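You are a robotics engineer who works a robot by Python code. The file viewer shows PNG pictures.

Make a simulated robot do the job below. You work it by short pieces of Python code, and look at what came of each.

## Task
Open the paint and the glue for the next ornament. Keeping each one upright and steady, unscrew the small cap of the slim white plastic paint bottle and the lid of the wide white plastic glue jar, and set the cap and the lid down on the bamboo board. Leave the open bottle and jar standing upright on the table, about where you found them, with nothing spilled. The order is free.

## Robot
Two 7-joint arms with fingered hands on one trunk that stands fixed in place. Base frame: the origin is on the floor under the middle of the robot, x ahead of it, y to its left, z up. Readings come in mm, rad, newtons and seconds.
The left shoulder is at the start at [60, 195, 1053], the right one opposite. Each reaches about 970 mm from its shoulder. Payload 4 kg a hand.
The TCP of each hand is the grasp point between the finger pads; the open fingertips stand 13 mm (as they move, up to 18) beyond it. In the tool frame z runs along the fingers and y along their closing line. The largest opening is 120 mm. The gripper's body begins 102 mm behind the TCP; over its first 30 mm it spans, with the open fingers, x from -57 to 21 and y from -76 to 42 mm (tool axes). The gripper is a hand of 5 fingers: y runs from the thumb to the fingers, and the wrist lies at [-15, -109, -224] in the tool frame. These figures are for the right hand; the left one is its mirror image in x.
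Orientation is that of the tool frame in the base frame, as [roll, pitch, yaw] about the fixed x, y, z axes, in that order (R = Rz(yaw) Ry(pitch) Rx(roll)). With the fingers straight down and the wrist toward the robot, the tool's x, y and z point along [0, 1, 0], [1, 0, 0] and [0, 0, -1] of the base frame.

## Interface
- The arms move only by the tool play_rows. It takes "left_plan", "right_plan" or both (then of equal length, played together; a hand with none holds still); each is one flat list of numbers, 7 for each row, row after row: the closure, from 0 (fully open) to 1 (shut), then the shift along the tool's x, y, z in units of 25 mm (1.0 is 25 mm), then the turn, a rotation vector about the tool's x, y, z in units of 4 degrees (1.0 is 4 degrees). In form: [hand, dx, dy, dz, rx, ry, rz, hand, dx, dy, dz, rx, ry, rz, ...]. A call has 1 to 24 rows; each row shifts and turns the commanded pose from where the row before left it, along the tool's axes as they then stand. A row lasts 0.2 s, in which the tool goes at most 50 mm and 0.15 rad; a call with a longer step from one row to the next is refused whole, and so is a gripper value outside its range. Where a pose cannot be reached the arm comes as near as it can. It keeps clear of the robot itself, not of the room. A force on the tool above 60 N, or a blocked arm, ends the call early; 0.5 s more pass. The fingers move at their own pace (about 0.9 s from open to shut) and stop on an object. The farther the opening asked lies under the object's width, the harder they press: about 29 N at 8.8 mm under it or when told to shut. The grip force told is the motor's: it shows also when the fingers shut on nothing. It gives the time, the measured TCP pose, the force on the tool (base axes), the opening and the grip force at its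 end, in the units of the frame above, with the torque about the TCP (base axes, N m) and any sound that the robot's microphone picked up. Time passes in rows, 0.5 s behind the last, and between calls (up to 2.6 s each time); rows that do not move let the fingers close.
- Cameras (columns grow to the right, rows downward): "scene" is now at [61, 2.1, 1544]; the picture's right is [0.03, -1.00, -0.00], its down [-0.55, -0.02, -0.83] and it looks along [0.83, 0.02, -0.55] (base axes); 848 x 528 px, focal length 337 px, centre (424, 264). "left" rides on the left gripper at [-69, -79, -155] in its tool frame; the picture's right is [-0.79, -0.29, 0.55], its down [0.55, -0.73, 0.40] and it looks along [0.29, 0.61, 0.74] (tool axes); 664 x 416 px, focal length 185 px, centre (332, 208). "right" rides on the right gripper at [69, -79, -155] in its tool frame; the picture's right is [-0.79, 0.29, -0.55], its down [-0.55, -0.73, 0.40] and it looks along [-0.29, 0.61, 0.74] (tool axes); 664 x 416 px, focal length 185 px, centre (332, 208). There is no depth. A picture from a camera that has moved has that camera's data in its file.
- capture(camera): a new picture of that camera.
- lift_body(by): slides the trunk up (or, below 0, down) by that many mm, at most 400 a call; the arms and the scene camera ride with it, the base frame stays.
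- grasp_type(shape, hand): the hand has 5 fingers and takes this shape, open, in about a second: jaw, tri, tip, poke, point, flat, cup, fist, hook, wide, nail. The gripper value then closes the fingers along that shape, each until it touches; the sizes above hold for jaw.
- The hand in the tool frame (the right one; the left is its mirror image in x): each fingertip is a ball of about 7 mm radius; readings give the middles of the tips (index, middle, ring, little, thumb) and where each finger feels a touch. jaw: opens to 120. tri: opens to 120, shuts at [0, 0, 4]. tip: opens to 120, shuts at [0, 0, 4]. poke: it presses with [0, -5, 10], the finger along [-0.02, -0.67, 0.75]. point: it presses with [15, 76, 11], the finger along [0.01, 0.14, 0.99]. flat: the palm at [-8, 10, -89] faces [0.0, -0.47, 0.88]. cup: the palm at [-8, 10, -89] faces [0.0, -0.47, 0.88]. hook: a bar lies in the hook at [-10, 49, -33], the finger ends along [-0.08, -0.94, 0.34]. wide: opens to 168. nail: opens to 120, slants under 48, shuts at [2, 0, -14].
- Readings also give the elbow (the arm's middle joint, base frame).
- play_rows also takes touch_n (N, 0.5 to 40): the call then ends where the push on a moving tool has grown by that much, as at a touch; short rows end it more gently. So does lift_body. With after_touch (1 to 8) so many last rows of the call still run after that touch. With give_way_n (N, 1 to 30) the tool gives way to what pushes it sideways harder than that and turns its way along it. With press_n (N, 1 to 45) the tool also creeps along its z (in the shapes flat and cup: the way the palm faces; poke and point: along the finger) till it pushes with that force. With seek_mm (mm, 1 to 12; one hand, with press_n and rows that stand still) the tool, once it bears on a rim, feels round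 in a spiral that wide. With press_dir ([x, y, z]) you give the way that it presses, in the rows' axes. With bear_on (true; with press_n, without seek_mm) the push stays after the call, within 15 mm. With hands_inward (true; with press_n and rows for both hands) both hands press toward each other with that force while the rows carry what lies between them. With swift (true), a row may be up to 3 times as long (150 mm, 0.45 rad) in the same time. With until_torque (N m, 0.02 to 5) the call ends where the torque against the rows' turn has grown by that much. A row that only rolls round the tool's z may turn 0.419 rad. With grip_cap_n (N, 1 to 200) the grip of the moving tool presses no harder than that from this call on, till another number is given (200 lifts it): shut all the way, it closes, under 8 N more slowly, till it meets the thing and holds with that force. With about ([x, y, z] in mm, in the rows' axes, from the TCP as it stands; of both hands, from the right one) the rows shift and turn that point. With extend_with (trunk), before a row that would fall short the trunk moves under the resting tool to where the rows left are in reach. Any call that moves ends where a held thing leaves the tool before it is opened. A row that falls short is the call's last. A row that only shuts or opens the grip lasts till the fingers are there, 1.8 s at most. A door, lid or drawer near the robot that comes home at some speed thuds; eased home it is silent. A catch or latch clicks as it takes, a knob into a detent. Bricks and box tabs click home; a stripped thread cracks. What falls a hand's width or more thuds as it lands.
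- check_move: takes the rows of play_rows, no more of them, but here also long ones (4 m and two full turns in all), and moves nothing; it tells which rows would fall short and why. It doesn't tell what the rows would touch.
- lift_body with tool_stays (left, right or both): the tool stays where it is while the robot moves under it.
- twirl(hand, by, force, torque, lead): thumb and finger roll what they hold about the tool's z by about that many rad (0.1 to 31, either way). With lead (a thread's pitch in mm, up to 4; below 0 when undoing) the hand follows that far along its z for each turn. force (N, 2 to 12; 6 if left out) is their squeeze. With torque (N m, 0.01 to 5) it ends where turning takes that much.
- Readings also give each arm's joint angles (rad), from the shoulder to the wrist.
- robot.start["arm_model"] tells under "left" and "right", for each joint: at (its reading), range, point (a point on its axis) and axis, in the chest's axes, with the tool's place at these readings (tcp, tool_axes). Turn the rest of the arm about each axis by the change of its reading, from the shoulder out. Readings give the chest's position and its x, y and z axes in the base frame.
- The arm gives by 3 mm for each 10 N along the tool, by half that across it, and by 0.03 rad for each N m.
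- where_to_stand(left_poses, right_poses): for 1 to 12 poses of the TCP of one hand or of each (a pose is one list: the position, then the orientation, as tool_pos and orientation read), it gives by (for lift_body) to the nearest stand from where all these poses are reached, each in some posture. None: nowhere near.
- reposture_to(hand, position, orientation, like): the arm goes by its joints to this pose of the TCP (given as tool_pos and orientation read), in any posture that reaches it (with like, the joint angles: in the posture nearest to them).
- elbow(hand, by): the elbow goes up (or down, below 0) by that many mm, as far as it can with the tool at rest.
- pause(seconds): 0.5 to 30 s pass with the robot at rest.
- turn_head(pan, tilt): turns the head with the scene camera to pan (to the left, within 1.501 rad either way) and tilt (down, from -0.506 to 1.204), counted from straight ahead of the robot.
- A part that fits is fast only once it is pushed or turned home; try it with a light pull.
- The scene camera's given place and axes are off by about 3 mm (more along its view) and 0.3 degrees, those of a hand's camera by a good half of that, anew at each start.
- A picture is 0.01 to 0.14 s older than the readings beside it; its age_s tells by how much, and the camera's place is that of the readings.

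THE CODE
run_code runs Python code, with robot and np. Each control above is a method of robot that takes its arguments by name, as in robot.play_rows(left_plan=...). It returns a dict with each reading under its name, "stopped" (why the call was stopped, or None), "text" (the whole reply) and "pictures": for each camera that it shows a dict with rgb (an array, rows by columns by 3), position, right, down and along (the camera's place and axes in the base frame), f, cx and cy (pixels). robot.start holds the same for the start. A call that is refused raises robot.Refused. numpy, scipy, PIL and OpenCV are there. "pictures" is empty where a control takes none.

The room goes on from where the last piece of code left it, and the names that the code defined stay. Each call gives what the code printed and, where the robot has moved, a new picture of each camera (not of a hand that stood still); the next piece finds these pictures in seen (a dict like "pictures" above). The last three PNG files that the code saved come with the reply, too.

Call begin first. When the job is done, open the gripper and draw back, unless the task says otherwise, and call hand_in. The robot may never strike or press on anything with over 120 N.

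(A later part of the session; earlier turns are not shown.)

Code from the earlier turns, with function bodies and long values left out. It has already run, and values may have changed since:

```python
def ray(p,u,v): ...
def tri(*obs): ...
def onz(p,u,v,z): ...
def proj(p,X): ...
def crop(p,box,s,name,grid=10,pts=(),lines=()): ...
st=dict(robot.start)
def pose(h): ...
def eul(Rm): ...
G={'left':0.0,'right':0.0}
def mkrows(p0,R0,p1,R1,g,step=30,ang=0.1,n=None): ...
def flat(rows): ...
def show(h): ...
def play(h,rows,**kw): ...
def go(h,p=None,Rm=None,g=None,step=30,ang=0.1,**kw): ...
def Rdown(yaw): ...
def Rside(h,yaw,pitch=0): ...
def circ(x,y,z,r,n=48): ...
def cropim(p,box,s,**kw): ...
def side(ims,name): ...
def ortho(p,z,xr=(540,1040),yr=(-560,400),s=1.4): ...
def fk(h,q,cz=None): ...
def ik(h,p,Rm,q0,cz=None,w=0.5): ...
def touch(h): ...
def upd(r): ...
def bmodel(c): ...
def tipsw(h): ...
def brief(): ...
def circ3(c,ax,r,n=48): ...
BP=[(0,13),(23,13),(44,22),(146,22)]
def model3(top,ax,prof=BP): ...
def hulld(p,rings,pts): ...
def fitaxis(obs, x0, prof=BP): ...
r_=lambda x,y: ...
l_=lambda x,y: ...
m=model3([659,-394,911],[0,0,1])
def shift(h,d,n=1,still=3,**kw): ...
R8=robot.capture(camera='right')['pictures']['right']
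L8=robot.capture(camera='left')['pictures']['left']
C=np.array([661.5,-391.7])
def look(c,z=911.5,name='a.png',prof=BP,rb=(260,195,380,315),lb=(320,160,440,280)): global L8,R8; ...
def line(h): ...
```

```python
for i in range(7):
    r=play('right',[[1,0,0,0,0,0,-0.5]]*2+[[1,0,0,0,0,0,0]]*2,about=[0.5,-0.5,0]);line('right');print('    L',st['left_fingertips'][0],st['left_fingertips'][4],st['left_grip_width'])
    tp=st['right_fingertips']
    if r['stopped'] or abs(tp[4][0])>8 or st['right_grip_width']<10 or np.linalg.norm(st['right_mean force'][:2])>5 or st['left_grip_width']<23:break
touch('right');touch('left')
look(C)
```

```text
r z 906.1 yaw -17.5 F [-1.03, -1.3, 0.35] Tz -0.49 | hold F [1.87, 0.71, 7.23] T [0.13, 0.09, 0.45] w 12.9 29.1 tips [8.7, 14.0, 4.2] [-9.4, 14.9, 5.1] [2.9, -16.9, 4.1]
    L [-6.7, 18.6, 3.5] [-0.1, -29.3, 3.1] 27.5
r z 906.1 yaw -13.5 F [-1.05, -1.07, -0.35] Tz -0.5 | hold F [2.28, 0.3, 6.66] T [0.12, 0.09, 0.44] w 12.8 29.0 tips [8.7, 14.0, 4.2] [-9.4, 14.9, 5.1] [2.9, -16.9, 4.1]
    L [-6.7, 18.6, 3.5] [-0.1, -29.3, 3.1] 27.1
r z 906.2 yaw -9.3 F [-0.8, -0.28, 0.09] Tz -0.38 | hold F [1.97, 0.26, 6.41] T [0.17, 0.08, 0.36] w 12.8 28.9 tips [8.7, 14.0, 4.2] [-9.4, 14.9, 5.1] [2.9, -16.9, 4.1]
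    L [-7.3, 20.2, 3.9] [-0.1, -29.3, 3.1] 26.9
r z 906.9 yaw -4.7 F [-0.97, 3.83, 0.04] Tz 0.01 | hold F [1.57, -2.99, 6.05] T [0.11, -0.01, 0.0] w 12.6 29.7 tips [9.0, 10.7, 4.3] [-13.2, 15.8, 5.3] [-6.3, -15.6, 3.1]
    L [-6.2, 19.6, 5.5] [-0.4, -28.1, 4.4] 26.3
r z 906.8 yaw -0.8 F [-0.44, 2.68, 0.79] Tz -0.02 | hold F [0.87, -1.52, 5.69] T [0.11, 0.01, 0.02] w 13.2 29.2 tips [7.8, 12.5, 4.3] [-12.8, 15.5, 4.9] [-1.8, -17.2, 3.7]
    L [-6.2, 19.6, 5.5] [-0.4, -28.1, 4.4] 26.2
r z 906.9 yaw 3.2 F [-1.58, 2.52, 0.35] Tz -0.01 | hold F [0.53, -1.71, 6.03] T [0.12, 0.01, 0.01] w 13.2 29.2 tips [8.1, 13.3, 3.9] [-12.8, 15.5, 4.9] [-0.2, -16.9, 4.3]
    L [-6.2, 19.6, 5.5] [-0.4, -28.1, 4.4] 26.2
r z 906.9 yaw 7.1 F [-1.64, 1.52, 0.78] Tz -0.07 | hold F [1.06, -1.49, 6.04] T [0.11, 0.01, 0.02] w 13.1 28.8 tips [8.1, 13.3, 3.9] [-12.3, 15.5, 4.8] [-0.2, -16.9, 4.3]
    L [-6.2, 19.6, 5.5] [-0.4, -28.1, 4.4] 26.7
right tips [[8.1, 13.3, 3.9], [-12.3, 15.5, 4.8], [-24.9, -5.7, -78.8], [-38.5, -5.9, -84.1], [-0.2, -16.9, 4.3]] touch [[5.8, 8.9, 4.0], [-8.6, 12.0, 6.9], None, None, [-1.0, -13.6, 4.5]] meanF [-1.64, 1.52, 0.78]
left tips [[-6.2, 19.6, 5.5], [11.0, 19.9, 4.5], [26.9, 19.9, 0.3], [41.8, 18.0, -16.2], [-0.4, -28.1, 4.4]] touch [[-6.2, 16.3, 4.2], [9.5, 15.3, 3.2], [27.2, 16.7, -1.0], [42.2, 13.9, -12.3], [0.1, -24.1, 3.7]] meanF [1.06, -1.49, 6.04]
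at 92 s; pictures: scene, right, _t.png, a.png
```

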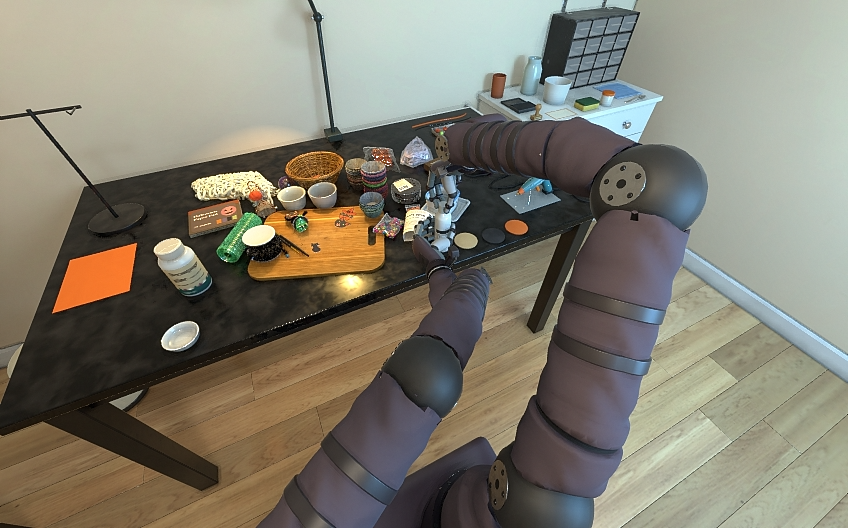

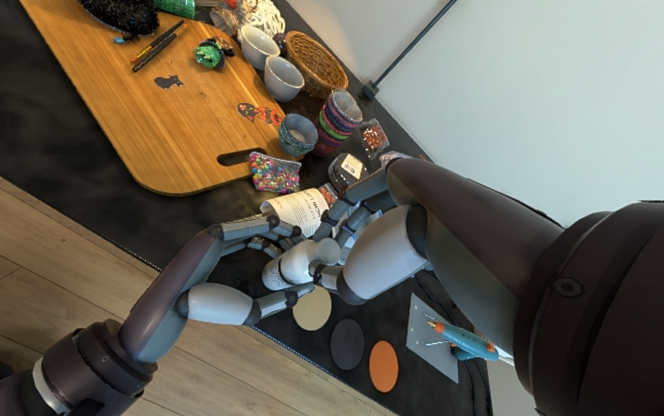

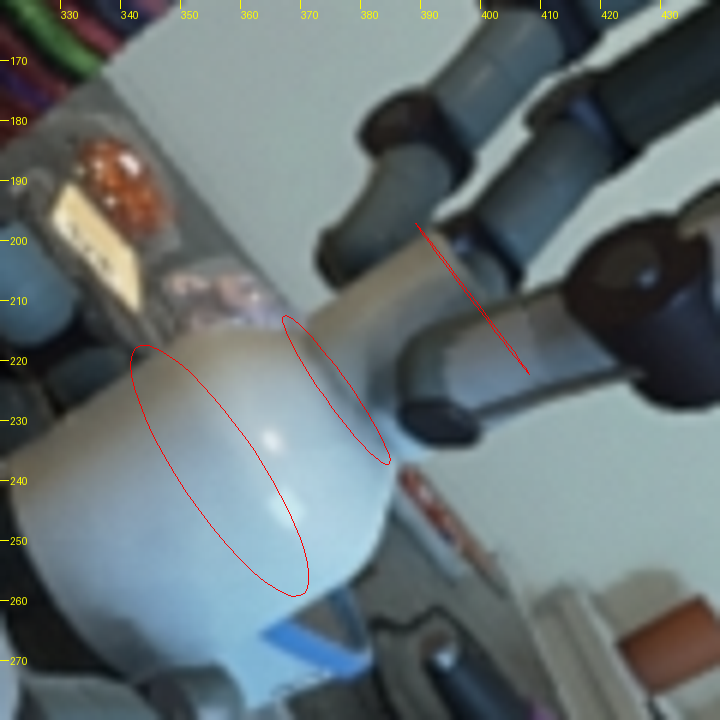

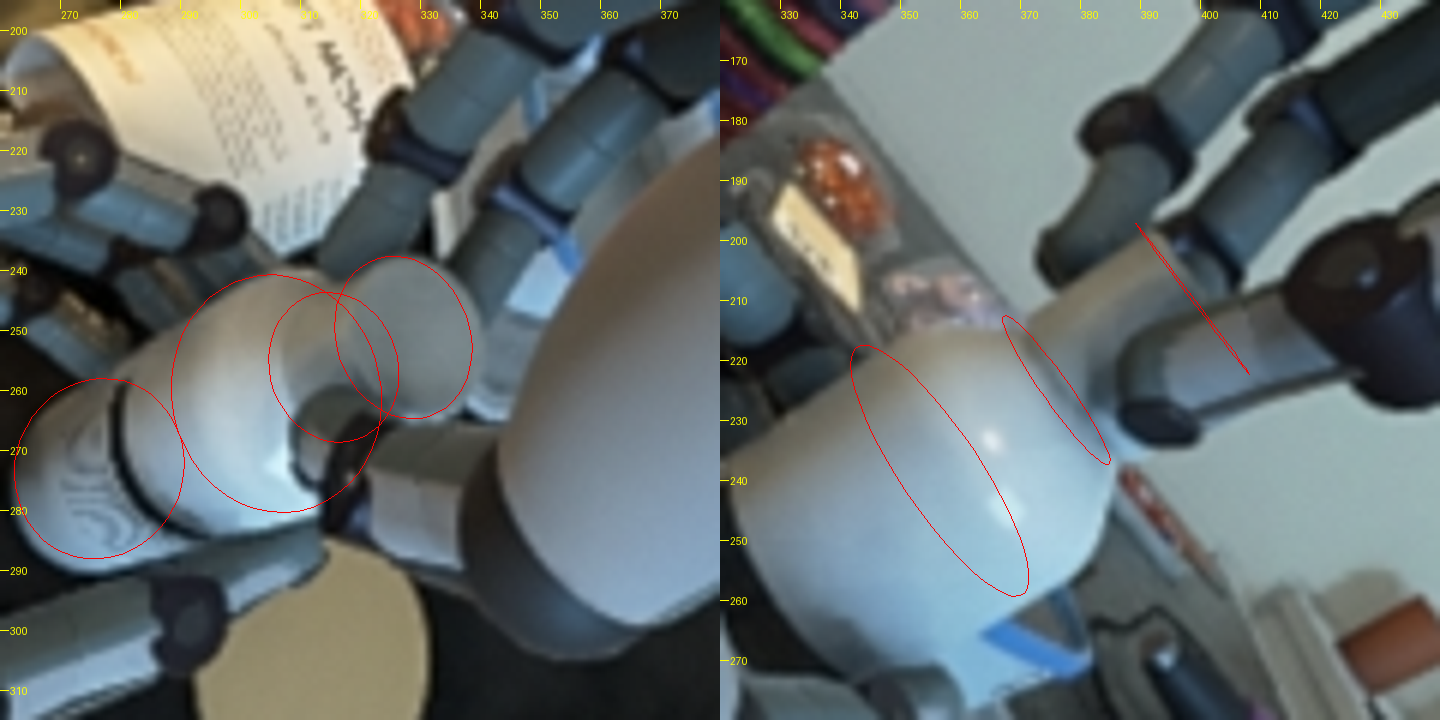

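```python
Z=[0,0,0,0,0,0]
def yawof(h):
    Rm=pose(h)[1];return np.degrees(np.arctan2(Rm[1,1],Rm[0,1]))
def turn(h,deg,rise=0,per=6,about=None,still=2,**kw):
    n=int(np.ceil(abs(deg)/per))
    if about is not None:kw['about']=about
    return play(h,[[G[h],0,0,-rise/25/n,0,0,-deg/4/n]]*n+[[G[h],*Z]]*still,**kw)
def pulltest(h,mx=4,lim=1.8):
    play(h,[[G[h],*Z]]*3);f0=st[h+'_mean force'][2];fs=[f0];k=0
    for k in range(1,mx+1):
        shift(h,[0,0,1.0]);fs.append(st[h+'_mean force'][2])
        if fs[-1]<-lim:break
    free=fs[-1]>-0.8
    print('pull',fs,'free' if free else 'held','z',st[h+'_tool_pos'][2])
    if not free: shift(h,[0,0,-1.0*k])
    return free
play('left',[[1,*Z]]*3,grip_cap_n=16)
play('right',[[1,*Z]]*3,grip_cap_n=8);line('right')
turn('right',30,0.25);line('right')
free=pulltest('right');line('right');touch('right')
look(C)
```

```text
r z 906.4 yaw 7.3 F [-0.76, 0.63, 0.75] Tz 0.04 | hold F [0.18, -0.58, 6.0] T [0.04, 0.0, -0.02] w 16.7 5.1 tips [9.1, 13.4, 4.3] [-7.5, 16.3, 5.1] [-0.4, -19.3, 4.1]
r z 906.6 yaw 37.3 F [-1.51, 0.64, 1.01] Tz -0.03 | hold F [0.78, -0.77, 6.0] T [0.12, -0.03, 0.02] w 17.4 5.3 tips [9.0, 13.8, 5.1] [-7.5, 15.1, 5.3] [1.4, -19.2, 3.7]
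pull [0.47, -0.72, -2.67] held z 906.9
r z 906.5 yaw 37.3 F [-1.89, 1.38, 0.12] Tz 0.04 | hold F [2.35, -0.63, 5.59] T [0.04, 0.04, 0.06] w 17.7 7.9 tips [9.0, 13.8, 5.1] [-9.0, 17.0, 4.9] [1.4, -19.2, 3.7]
right tips [[9.0, 13.8, 5.1], [-9.0, 17.0, 4.9], [-23.9, -6.1, -78.0], [-38.1, -7.0, -83.2], [1.4, -19.2, 3.7]] touch [[5.3, 10.0, 5.6], [-8.3, 11.0, 5.1], None, None, [-0.8, -13.9, 4.0]] meanF [-1.89, 1.38, 0.12]
at 100 s; pictures: scene, right, left, _t.png, a.png
```

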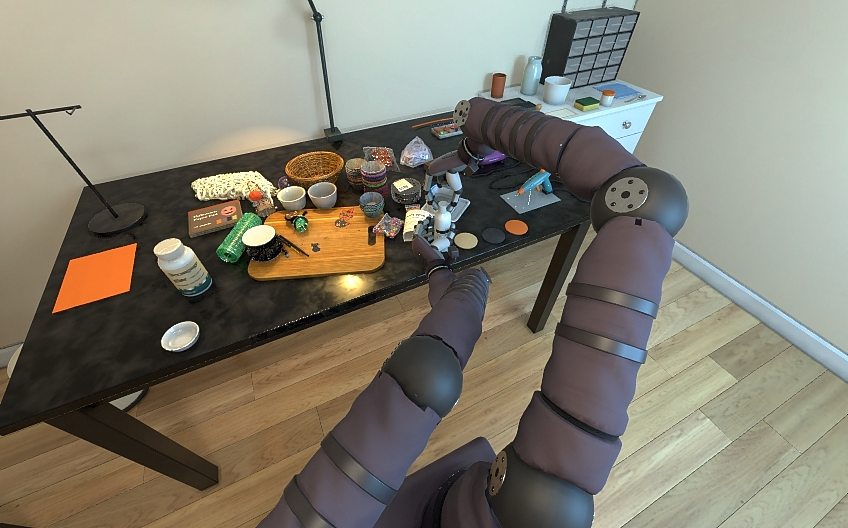

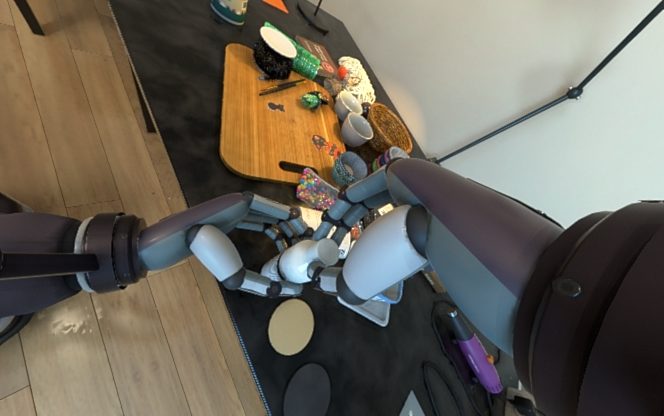

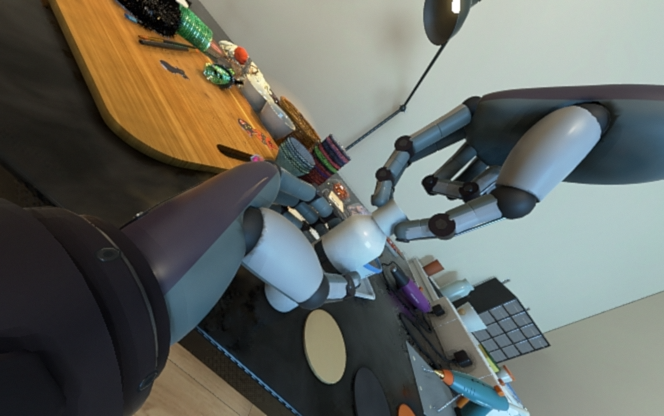

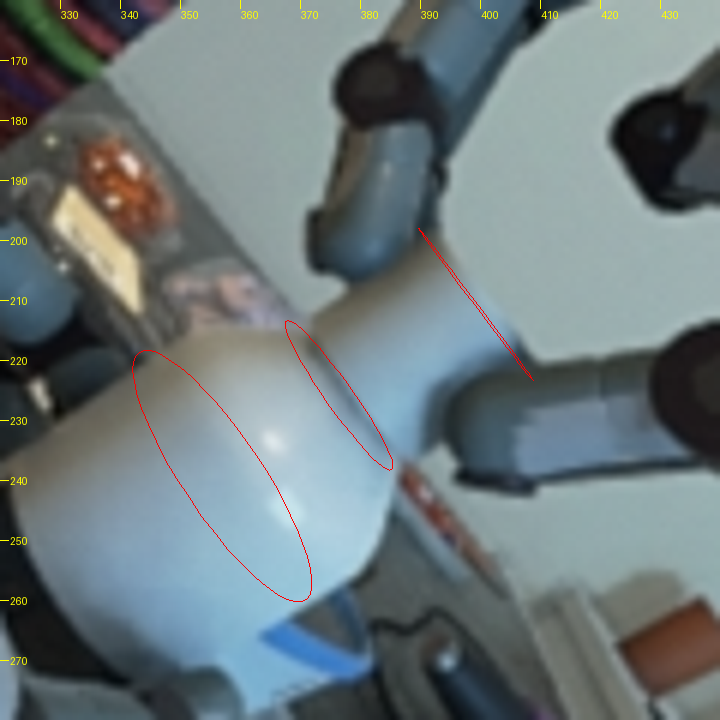

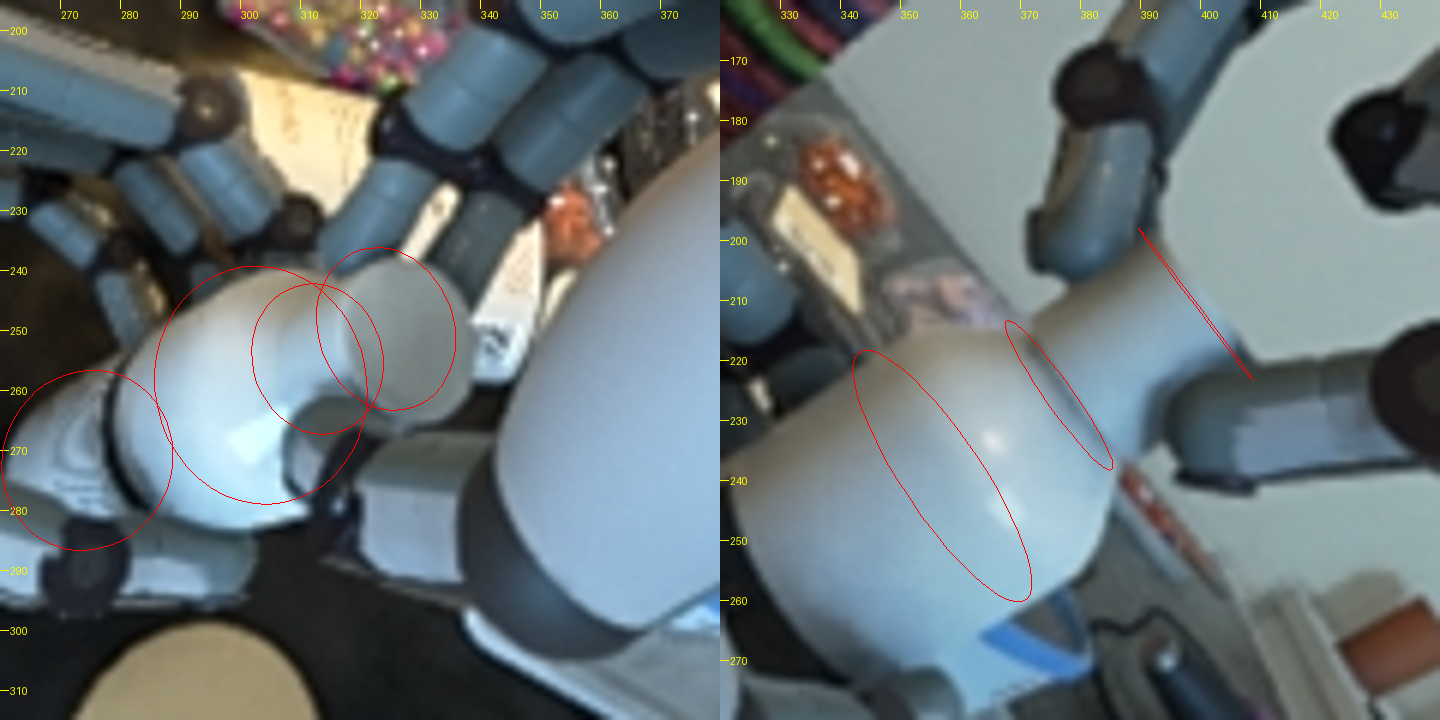

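```python
def stroke(h,g_open,y0,y1,pitch=3.0,gn=8,dz=0):
    play(h,[[g_open,*Z]]*2)
    turn(h,y0-yawof(h),dz,per=8,still=1)
    play(h,[[1,*Z]]*4,grip_cap_n=min(gn,5));play(h,[[1,*Z]]*3,grip_cap_n=gn);line(h)
    ok=True;n=3
    for i in range(n):
        d=(y1-y0)/n
        r=turn(h,d,pitch*d/360);line(h)
        if r['stopped'] or np.linalg.norm(st[h+'_mean force'])>6 or abs(st[h+'_wrist_torque'][2])>0.3: ok=False;break
    return ok
shift('right',[-0.7,0.5,0])
for k in range(2):
    ok=stroke('right',0.6,-50,40)
    if not ok:break
    free=pulltest('right')
    if free:break
look(C)
```

```text
r z 905.9 yaw -50.0 F [0.59, -0.64, 0.03] Tz 0.03 | hold F [-0.32, 0.67, 5.94] T [0.06, -0.06, 0.0] w 18.5 8.0 tips [8.7, 16.4, 6.3] [-8.8, 17.5, 4.6] [0.5, -17.3, 4.4]
r z 906.0 yaw -20.0 F [-0.98, -0.11, 0.32] Tz -0.01 | hold F [0.94, 0.31, 6.07] T [0.06, -0.02, 0.03] w 18.6 8.2 tips [8.7, 16.4, 6.3] [-8.8, 17.5, 4.6] [0.8, -17.6, 4.3]
r z 908.0 yaw 10.0 F [-1.33, 0.33, -0.15] Tz -0.06 | hold F [1.15, -0.19, 6.12] T [0.06, 0.04, -0.03] w 19.7 7.9 tips [9.0, 14.7, 5.2] [-8.8, 17.5, 4.6] [-0.2, -17.7, 2.7]
r z 908.4 yaw 39.7 F [-1.66, -0.27, -0.18] Tz -0.04 | hold F [2.0, 0.28, 5.36] T [0.02, 0.01, 0.05] w 19.8 8.1 tips [9.0, 14.7, 5.2] [-8.6, 15.3, 5.4] [-0.2, -17.7, 2.7]
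pull [-0.5, -2.08] held z 908.9
r z 908.1 yaw -49.6 F [1.28, -1.01, 0.19] Tz -0.01 | hold F [-1.69, 0.96, 5.92] T [0.02, -0.03, 0.01] w 17.6 8.1 tips [9.3, 14.5, 5.7] [-8.8, 15.7, 5.8] [-0.3, -18.7, 3.7]
r z 908.3 yaw -19.7 F [0.48, -0.41, 0.29] Tz -0.03 | hold F [-0.42, 0.3, 5.44] T [0.04, -0.05, 0.0] w 17.4 8.3 tips [9.3, 14.5, 5.7] [-8.9, 15.0, 5.1] [1.6, -18.5, 3.1]
r z 908.2 yaw 10.2 F [-0.52, 1.09, 0.39] Tz -0.05 | hold F [0.12, -0.32, 5.12] T [0.05, 0.01, 0.02] w 18.7 8.3 tips [9.3, 14.5, 5.7] [-8.9, 15.0, 5.1] [0.3, -18.5, 4.1]
r z 909.6 yaw 40.0 F [-1.21, 1.4, 0.99] Tz -0.03 | hold F [1.24, -0.76, 5.2] T [0.09, -0.06, 0.07] w 17.2 8.2 tips [9.3, 14.5, 5.7] [-8.9, 15.0, 5.1] [0.3, -18.5, 4.1]
pull [0.93, -0.9, -3.5] held z 909.6
at 133 s; pictures: scene, right, _t.png, a.png
```

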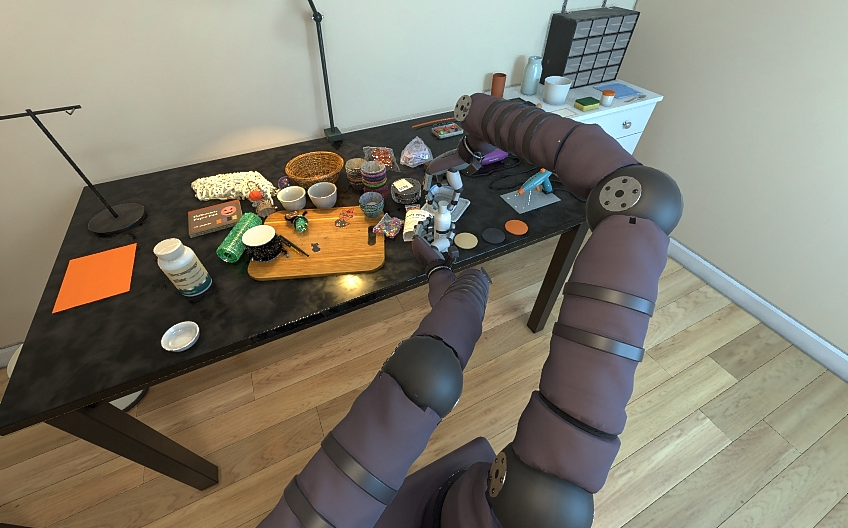

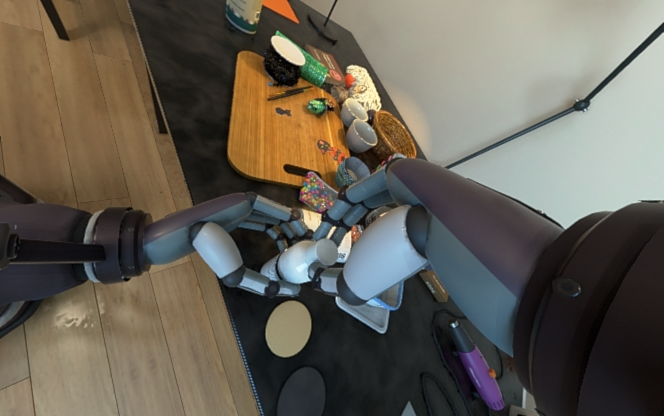

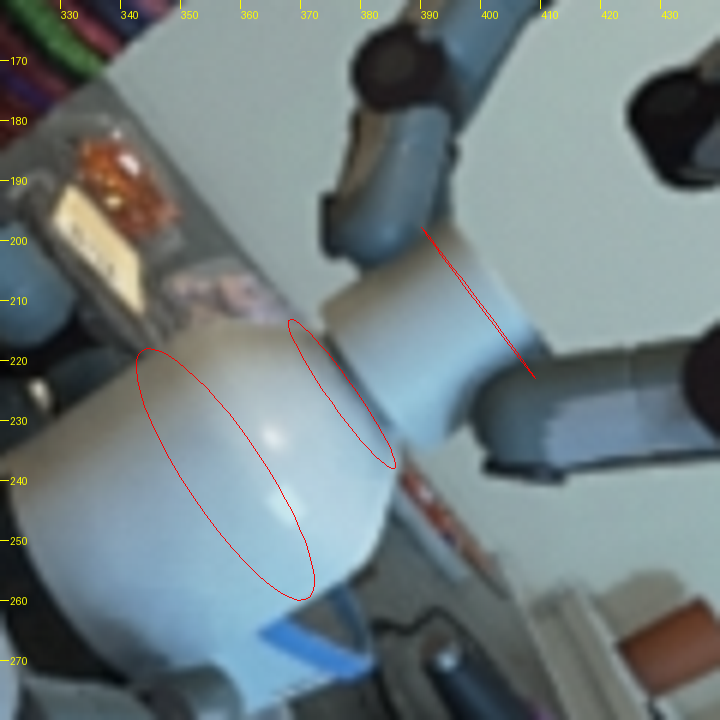

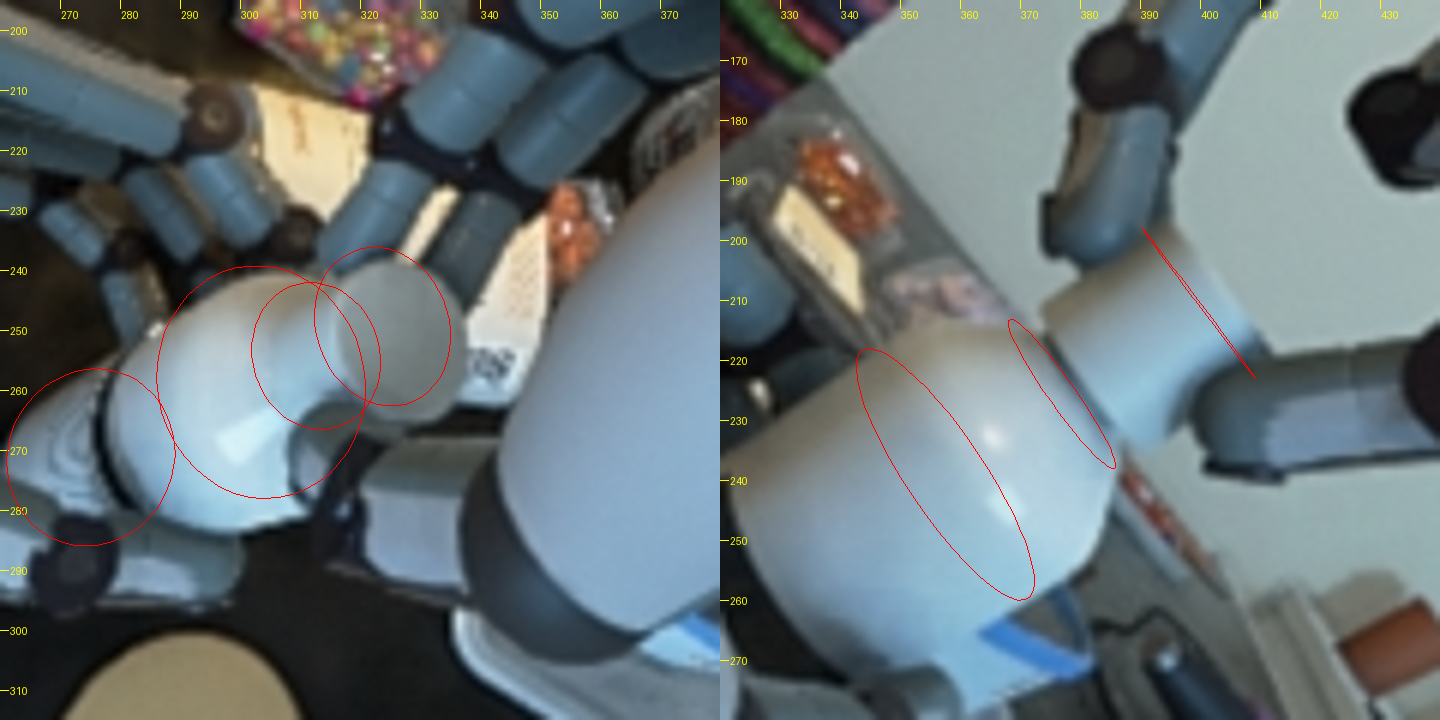

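```python
play('left',[[1,*Z]]*3,grip_cap_n=12)
for k in range(3):
    ok=stroke('right',0.6,-50,40,pitch=3.5)
    if not ok:break
    free=pulltest('right')
    if free:break
look(C)
```

```text
r z 909.1 yaw -49.8 F [1.13, -1.18, 0.08] Tz 0.01 | hold F [-0.92, 1.36, 5.15] T [0.0, -0.01, 0.03] w 19.0 7.7 tips [9.7, 14.1, 4.4] [-7.7, 14.7, 5.0] [0.2, -20.2, 3.0]
r z 909.7 yaw -19.6 F [0.73, -0.2, 0.2] Tz -0.03 | hold F [-0.42, 0.73, 4.91] T [0.05, 0.0, 0.01] w 19.0 7.7 tips [9.7, 14.1, 4.4] [-7.7, 14.7, 5.0] [0.2, -20.2, 3.0]
r z 911.0 yaw 10.2 F [-0.44, 0.43, -0.26] Tz -0.07 | hold F [-0.31, -0.22, 4.64] T [0.05, -0.02, 0.03] w 18.5 7.2 tips [9.7, 14.1, 4.4] [-8.8, 14.5, 4.9] [0.2, -20.2, 3.0]
r z 910.8 yaw 39.9 F [-0.18, -0.23, 0.04] Tz -0.05 | hold F [0.31, 0.35, 4.95] T [0.04, -0.01, 0.0] w 17.4 7.7 tips [9.7, 14.1, 4.4] [-8.8, 14.5, 4.9] [0.0, -20.5, 3.0]
pull [0.06, -0.03, -1.83] held z 911.3
r z 910.2 yaw -49.7 F [1.26, -0.74, 0.75] Tz 0.03 | hold F [-0.97, 0.82, 4.57] T [0.03, -0.02, 0.02] w 17.4 5.5 tips [8.8, 13.6, 5.1] [-8.7, 14.9, 5.2] [0.0, -20.0, 3.4]
r z 910.3 yaw -19.8 F [0.47, 0.32, 0.19] Tz 0.0 | hold F [-0.53, -0.16, 4.25] T [0.02, 0.0, 0.03] w 18.1 5.3 tips [8.8, 13.6, 5.1] [-7.6, 14.6, 4.6] [-1.8, -19.9, 3.8]
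r z 912.4 yaw 10.1 F [0.37, 0.72, -0.12] Tz -0.01 | hold F [-0.38, -0.68, 4.0] T [0.04, -0.06, 0.0] w 18.2 5.7 tips [8.8, 13.6, 5.1] [-9.1, 15.1, 4.9] [-0.5, -20.0, 2.9]
r z 912.9 yaw 40.2 F [-0.82, 1.22, -0.36] Tz 0.0 | hold F [0.75, -1.38, 4.14] T [0.06, -0.03, 0.03] w 18.2 5.6 tips [8.8, 13.6, 5.1] [-9.1, 15.1, 4.9] [-0.5, -20.0, 2.9]
pull [-0.18, 0.19, -0.49, -0.32, -0.3] free z 917.3
at 169 s; pictures: scene, right, _t.png, a.png
```

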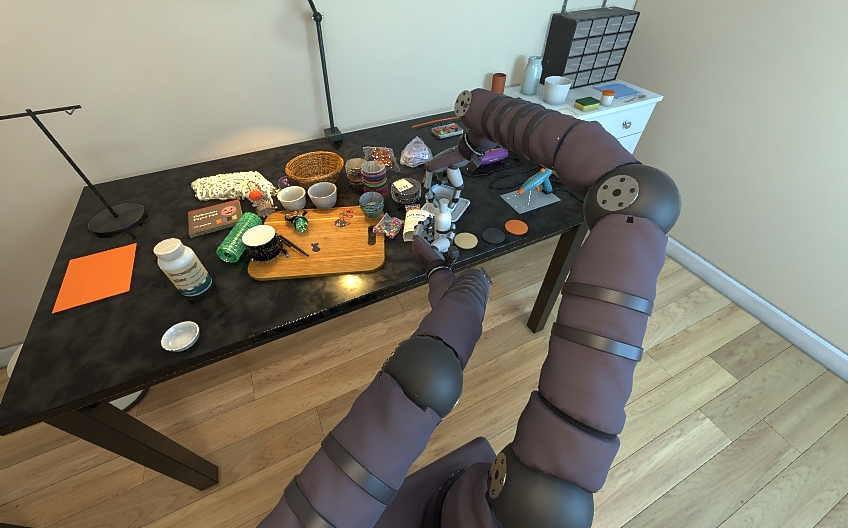

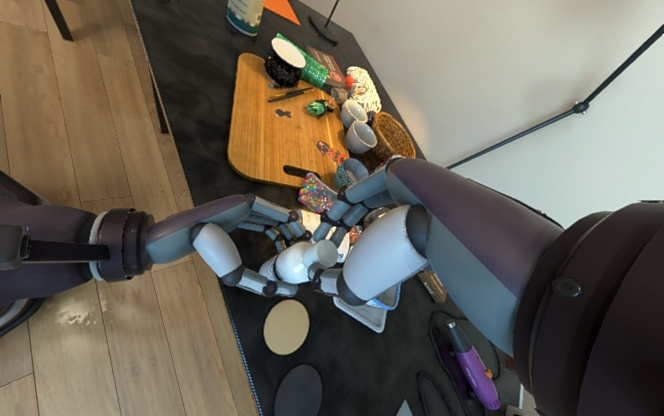

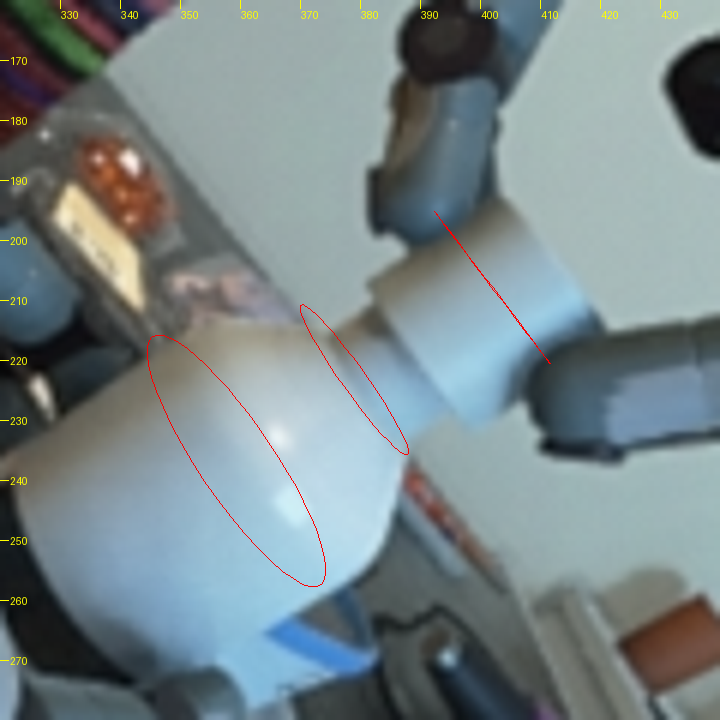

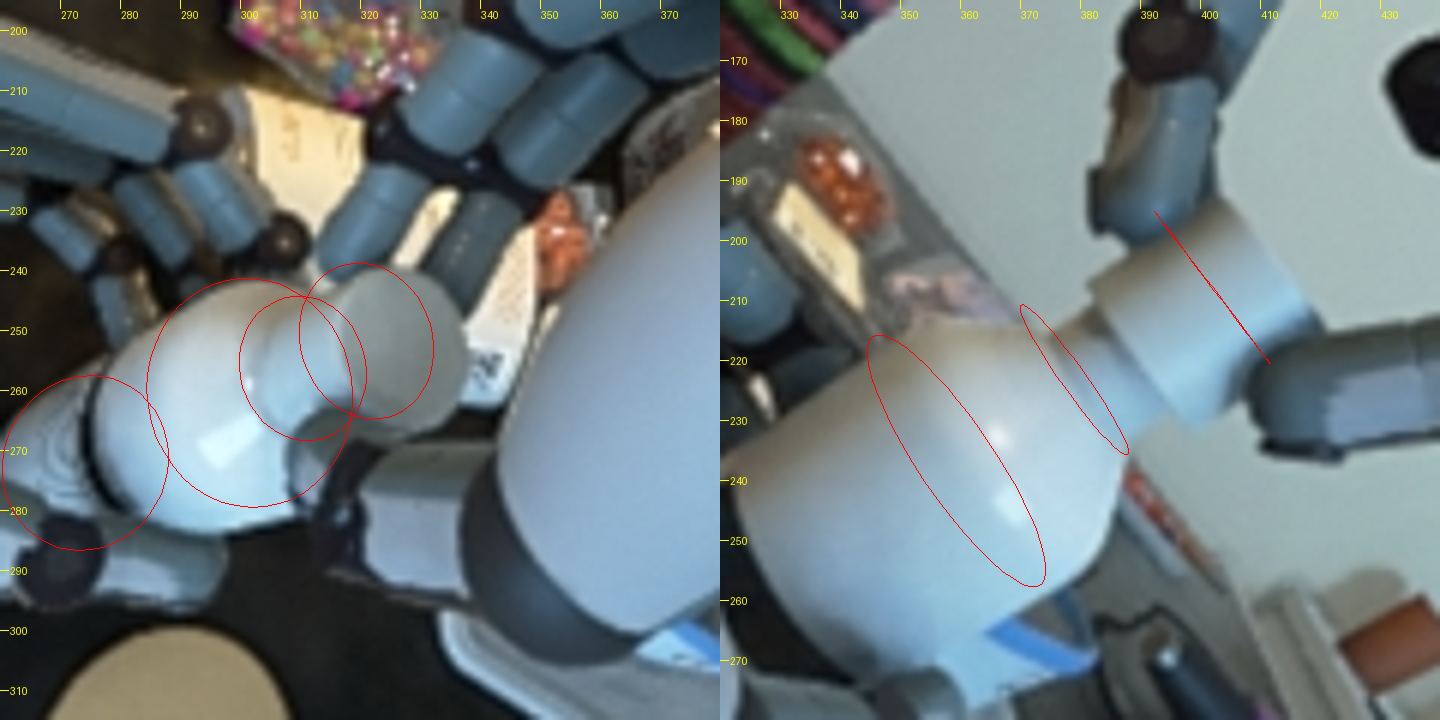

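```python
r=shift('right',[0,0,20],n=10,still=0,touch_n=2.5);line('right')
if not r['stopped']:
    shift('right',[0,0,35],n=4);line('right')
touch('right')
look(C,lb=(340,140,460,260))
```

```text
r z 936.1 yaw 40.2 F None Tz -0.01 | hold F None T [0.04, -0.02, 0.0] w 18.5 6.6 tips [8.8, 13.6, 5.1] [-9.5, 15.1, 4.7] [0.7, -19.6, 3.6]
r z 972.1 yaw 40.2 F [0.47, -0.09, 0.19] Tz -0.01 | hold F [-0.3, -0.04, 3.5] T [0.04, -0.05, 0.01] w 18.5 7.2 tips [8.8, 13.6, 5.1] [-9.5, 15.1, 4.7] [0.7, -19.6, 3.6]
right tips [[8.8, 13.6, 5.1], [-9.5, 15.1, 4.7], [-24.4, -5.7, -78.6], [-37.6, -5.8, -84.5], [0.7, -19.6, 3.6]] touch [[5.3, 8.8, 4.5], [-6.1, 11.1, 3.7], None, None, [-0.2, -13.9, 2.8]] meanF [0.47, -0.09, 0.19]
at 173 s; pictures: scene, right, _t.png, a.png
```

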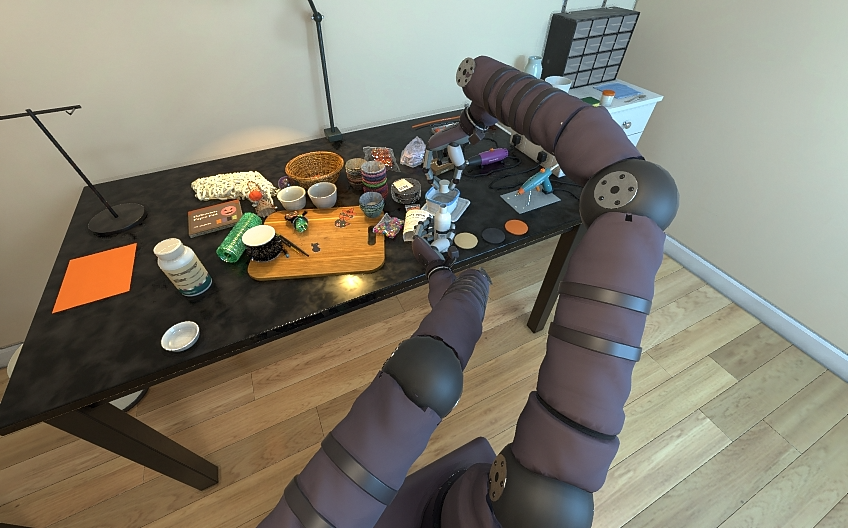

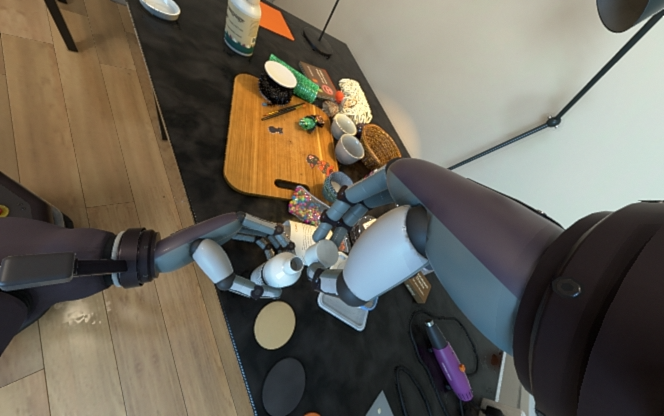

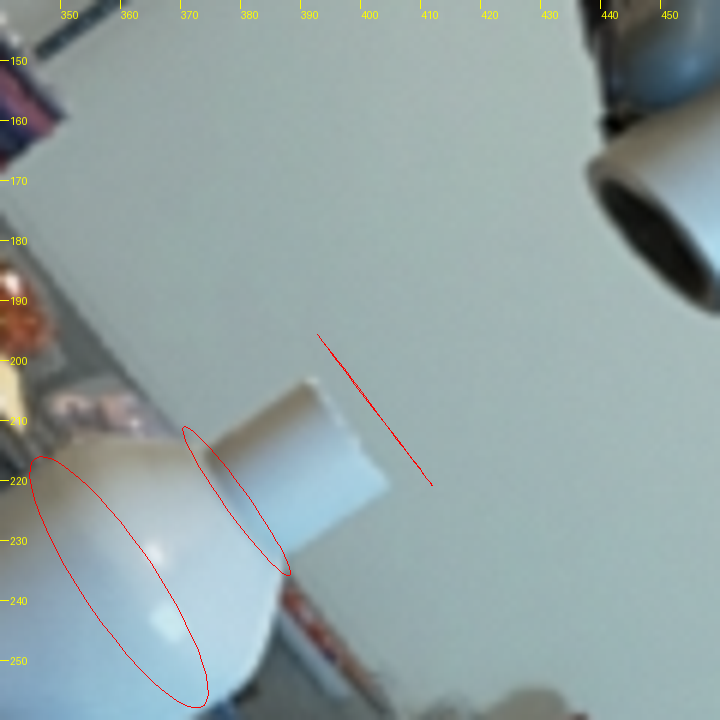

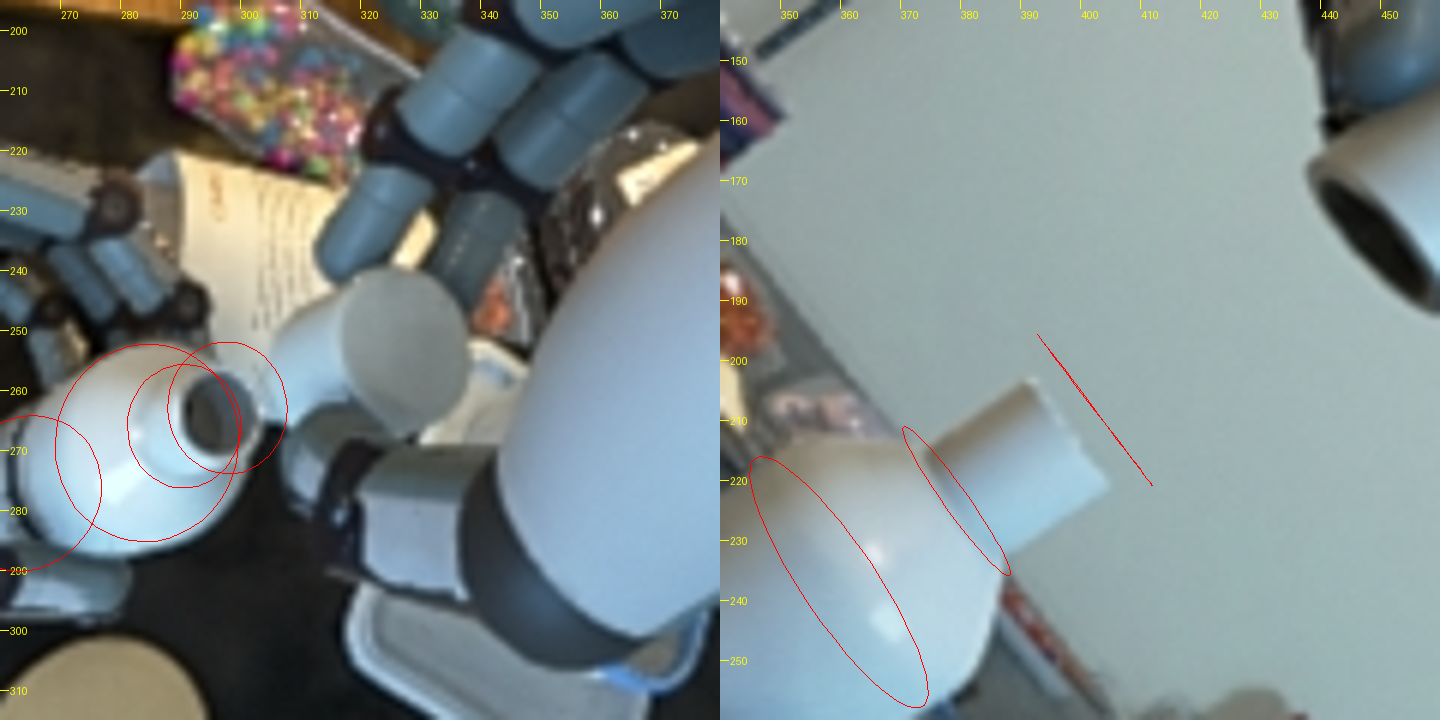

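```python
for i in range(5):
    if st['left_mean force'][2]<0.9:break
    shift('left',[0,0,0.6]);print(st['left_tool_pos'],st['left_mean force'],st['left_wrist_torque'])
play('left',[[1,*Z]]*4,grip_cap_n=4);line('left')
for g in(0.68,0.62,0.55,0.42):
    play('left',[[g,*Z]]*2);line('left')
touch('left')
look(C,lb=(270,180,430,330),rb=(230,220,330,320))
```

```text
[668.5, -393.5, 840.2] [0.15, -0.48, 3.71] [0.09, -0.05, -0.02]
[668.2, -393.5, 840.4] [0.93, 0.07, 3.32] [0.07, -0.07, 0.0]
[668.3, -394.0, 840.5] [0.45, -0.02, 1.91] [0.06, -0.06, -0.01]
[667.2, -392.9, 841.9] [0.6, 0.22, 0.63] [-0.03, -0.05, -0.03]
l z 842.3 yaw -5.1 F [0.46, -0.34, -0.02] Tz 0.0 | hold F [-0.17, -0.09, -0.02] T [0.03, 0.01, 0.01] w 32.4 4.3 tips [-6.0, 21.2, 4.7] [11.2, 21.6, 4.7] [1.7, -30.0, 4.5]
l z 840.8 yaw -4.6 F [-0.05, -0.21, 0.4] Tz -0.01 | hold F [0.02, 0.24, 0.1] T [-0.01, -0.01, 0.0] w 38.6 0.0 tips [-5.1, 25.8, 5.2] [10.5, 25.4, 5.0] [-0.3, -28.5, 3.9]
l z 840.7 yaw -6.9 F [-0.18, -0.06, -0.12] Tz 0.04 | hold F [-0.38, -0.07, 0.03] T [-0.02, -0.02, -0.01] w 46.6 0.0 tips [-6.2, 29.4, 5.5] [10.7, 30.5, 4.6] [0.2, -32.0, 4.7]
l z 840.8 yaw -6.9 F [0.08, 0.06, -0.2] Tz 0.03 | hold F [-0.05, -0.1, -0.17] T [-0.03, 0.02, -0.01] w 53.4 0.0 tips [-6.1, 34.2, 4.7] [11.6, 34.0, 5.1] [-0.4, -34.8, 4.3]
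l z 840.8 yaw -6.9 F [-0.02, 0.07, -0.09] Tz -0.01 | hold F [-0.21, 0.21, -0.45] T [0.03, -0.03, -0.06] w 68.2 0.0 tips [-6.2, 42.4, 5.2] [10.9, 41.7, 5.0] [-0.4, -42.6, 4.4]
left tips [[-6.2, 42.4, 5.2], [10.9, 41.7, 5.0], [28.3, 42.3, 0.3], [41.3, 45.7, -15.2], [-0.4, -42.6, 4.4]] touch None meanF [-0.02, 0.07, -0.09]
at 182 s; pictures: scene, left, _t.png, a.png
```

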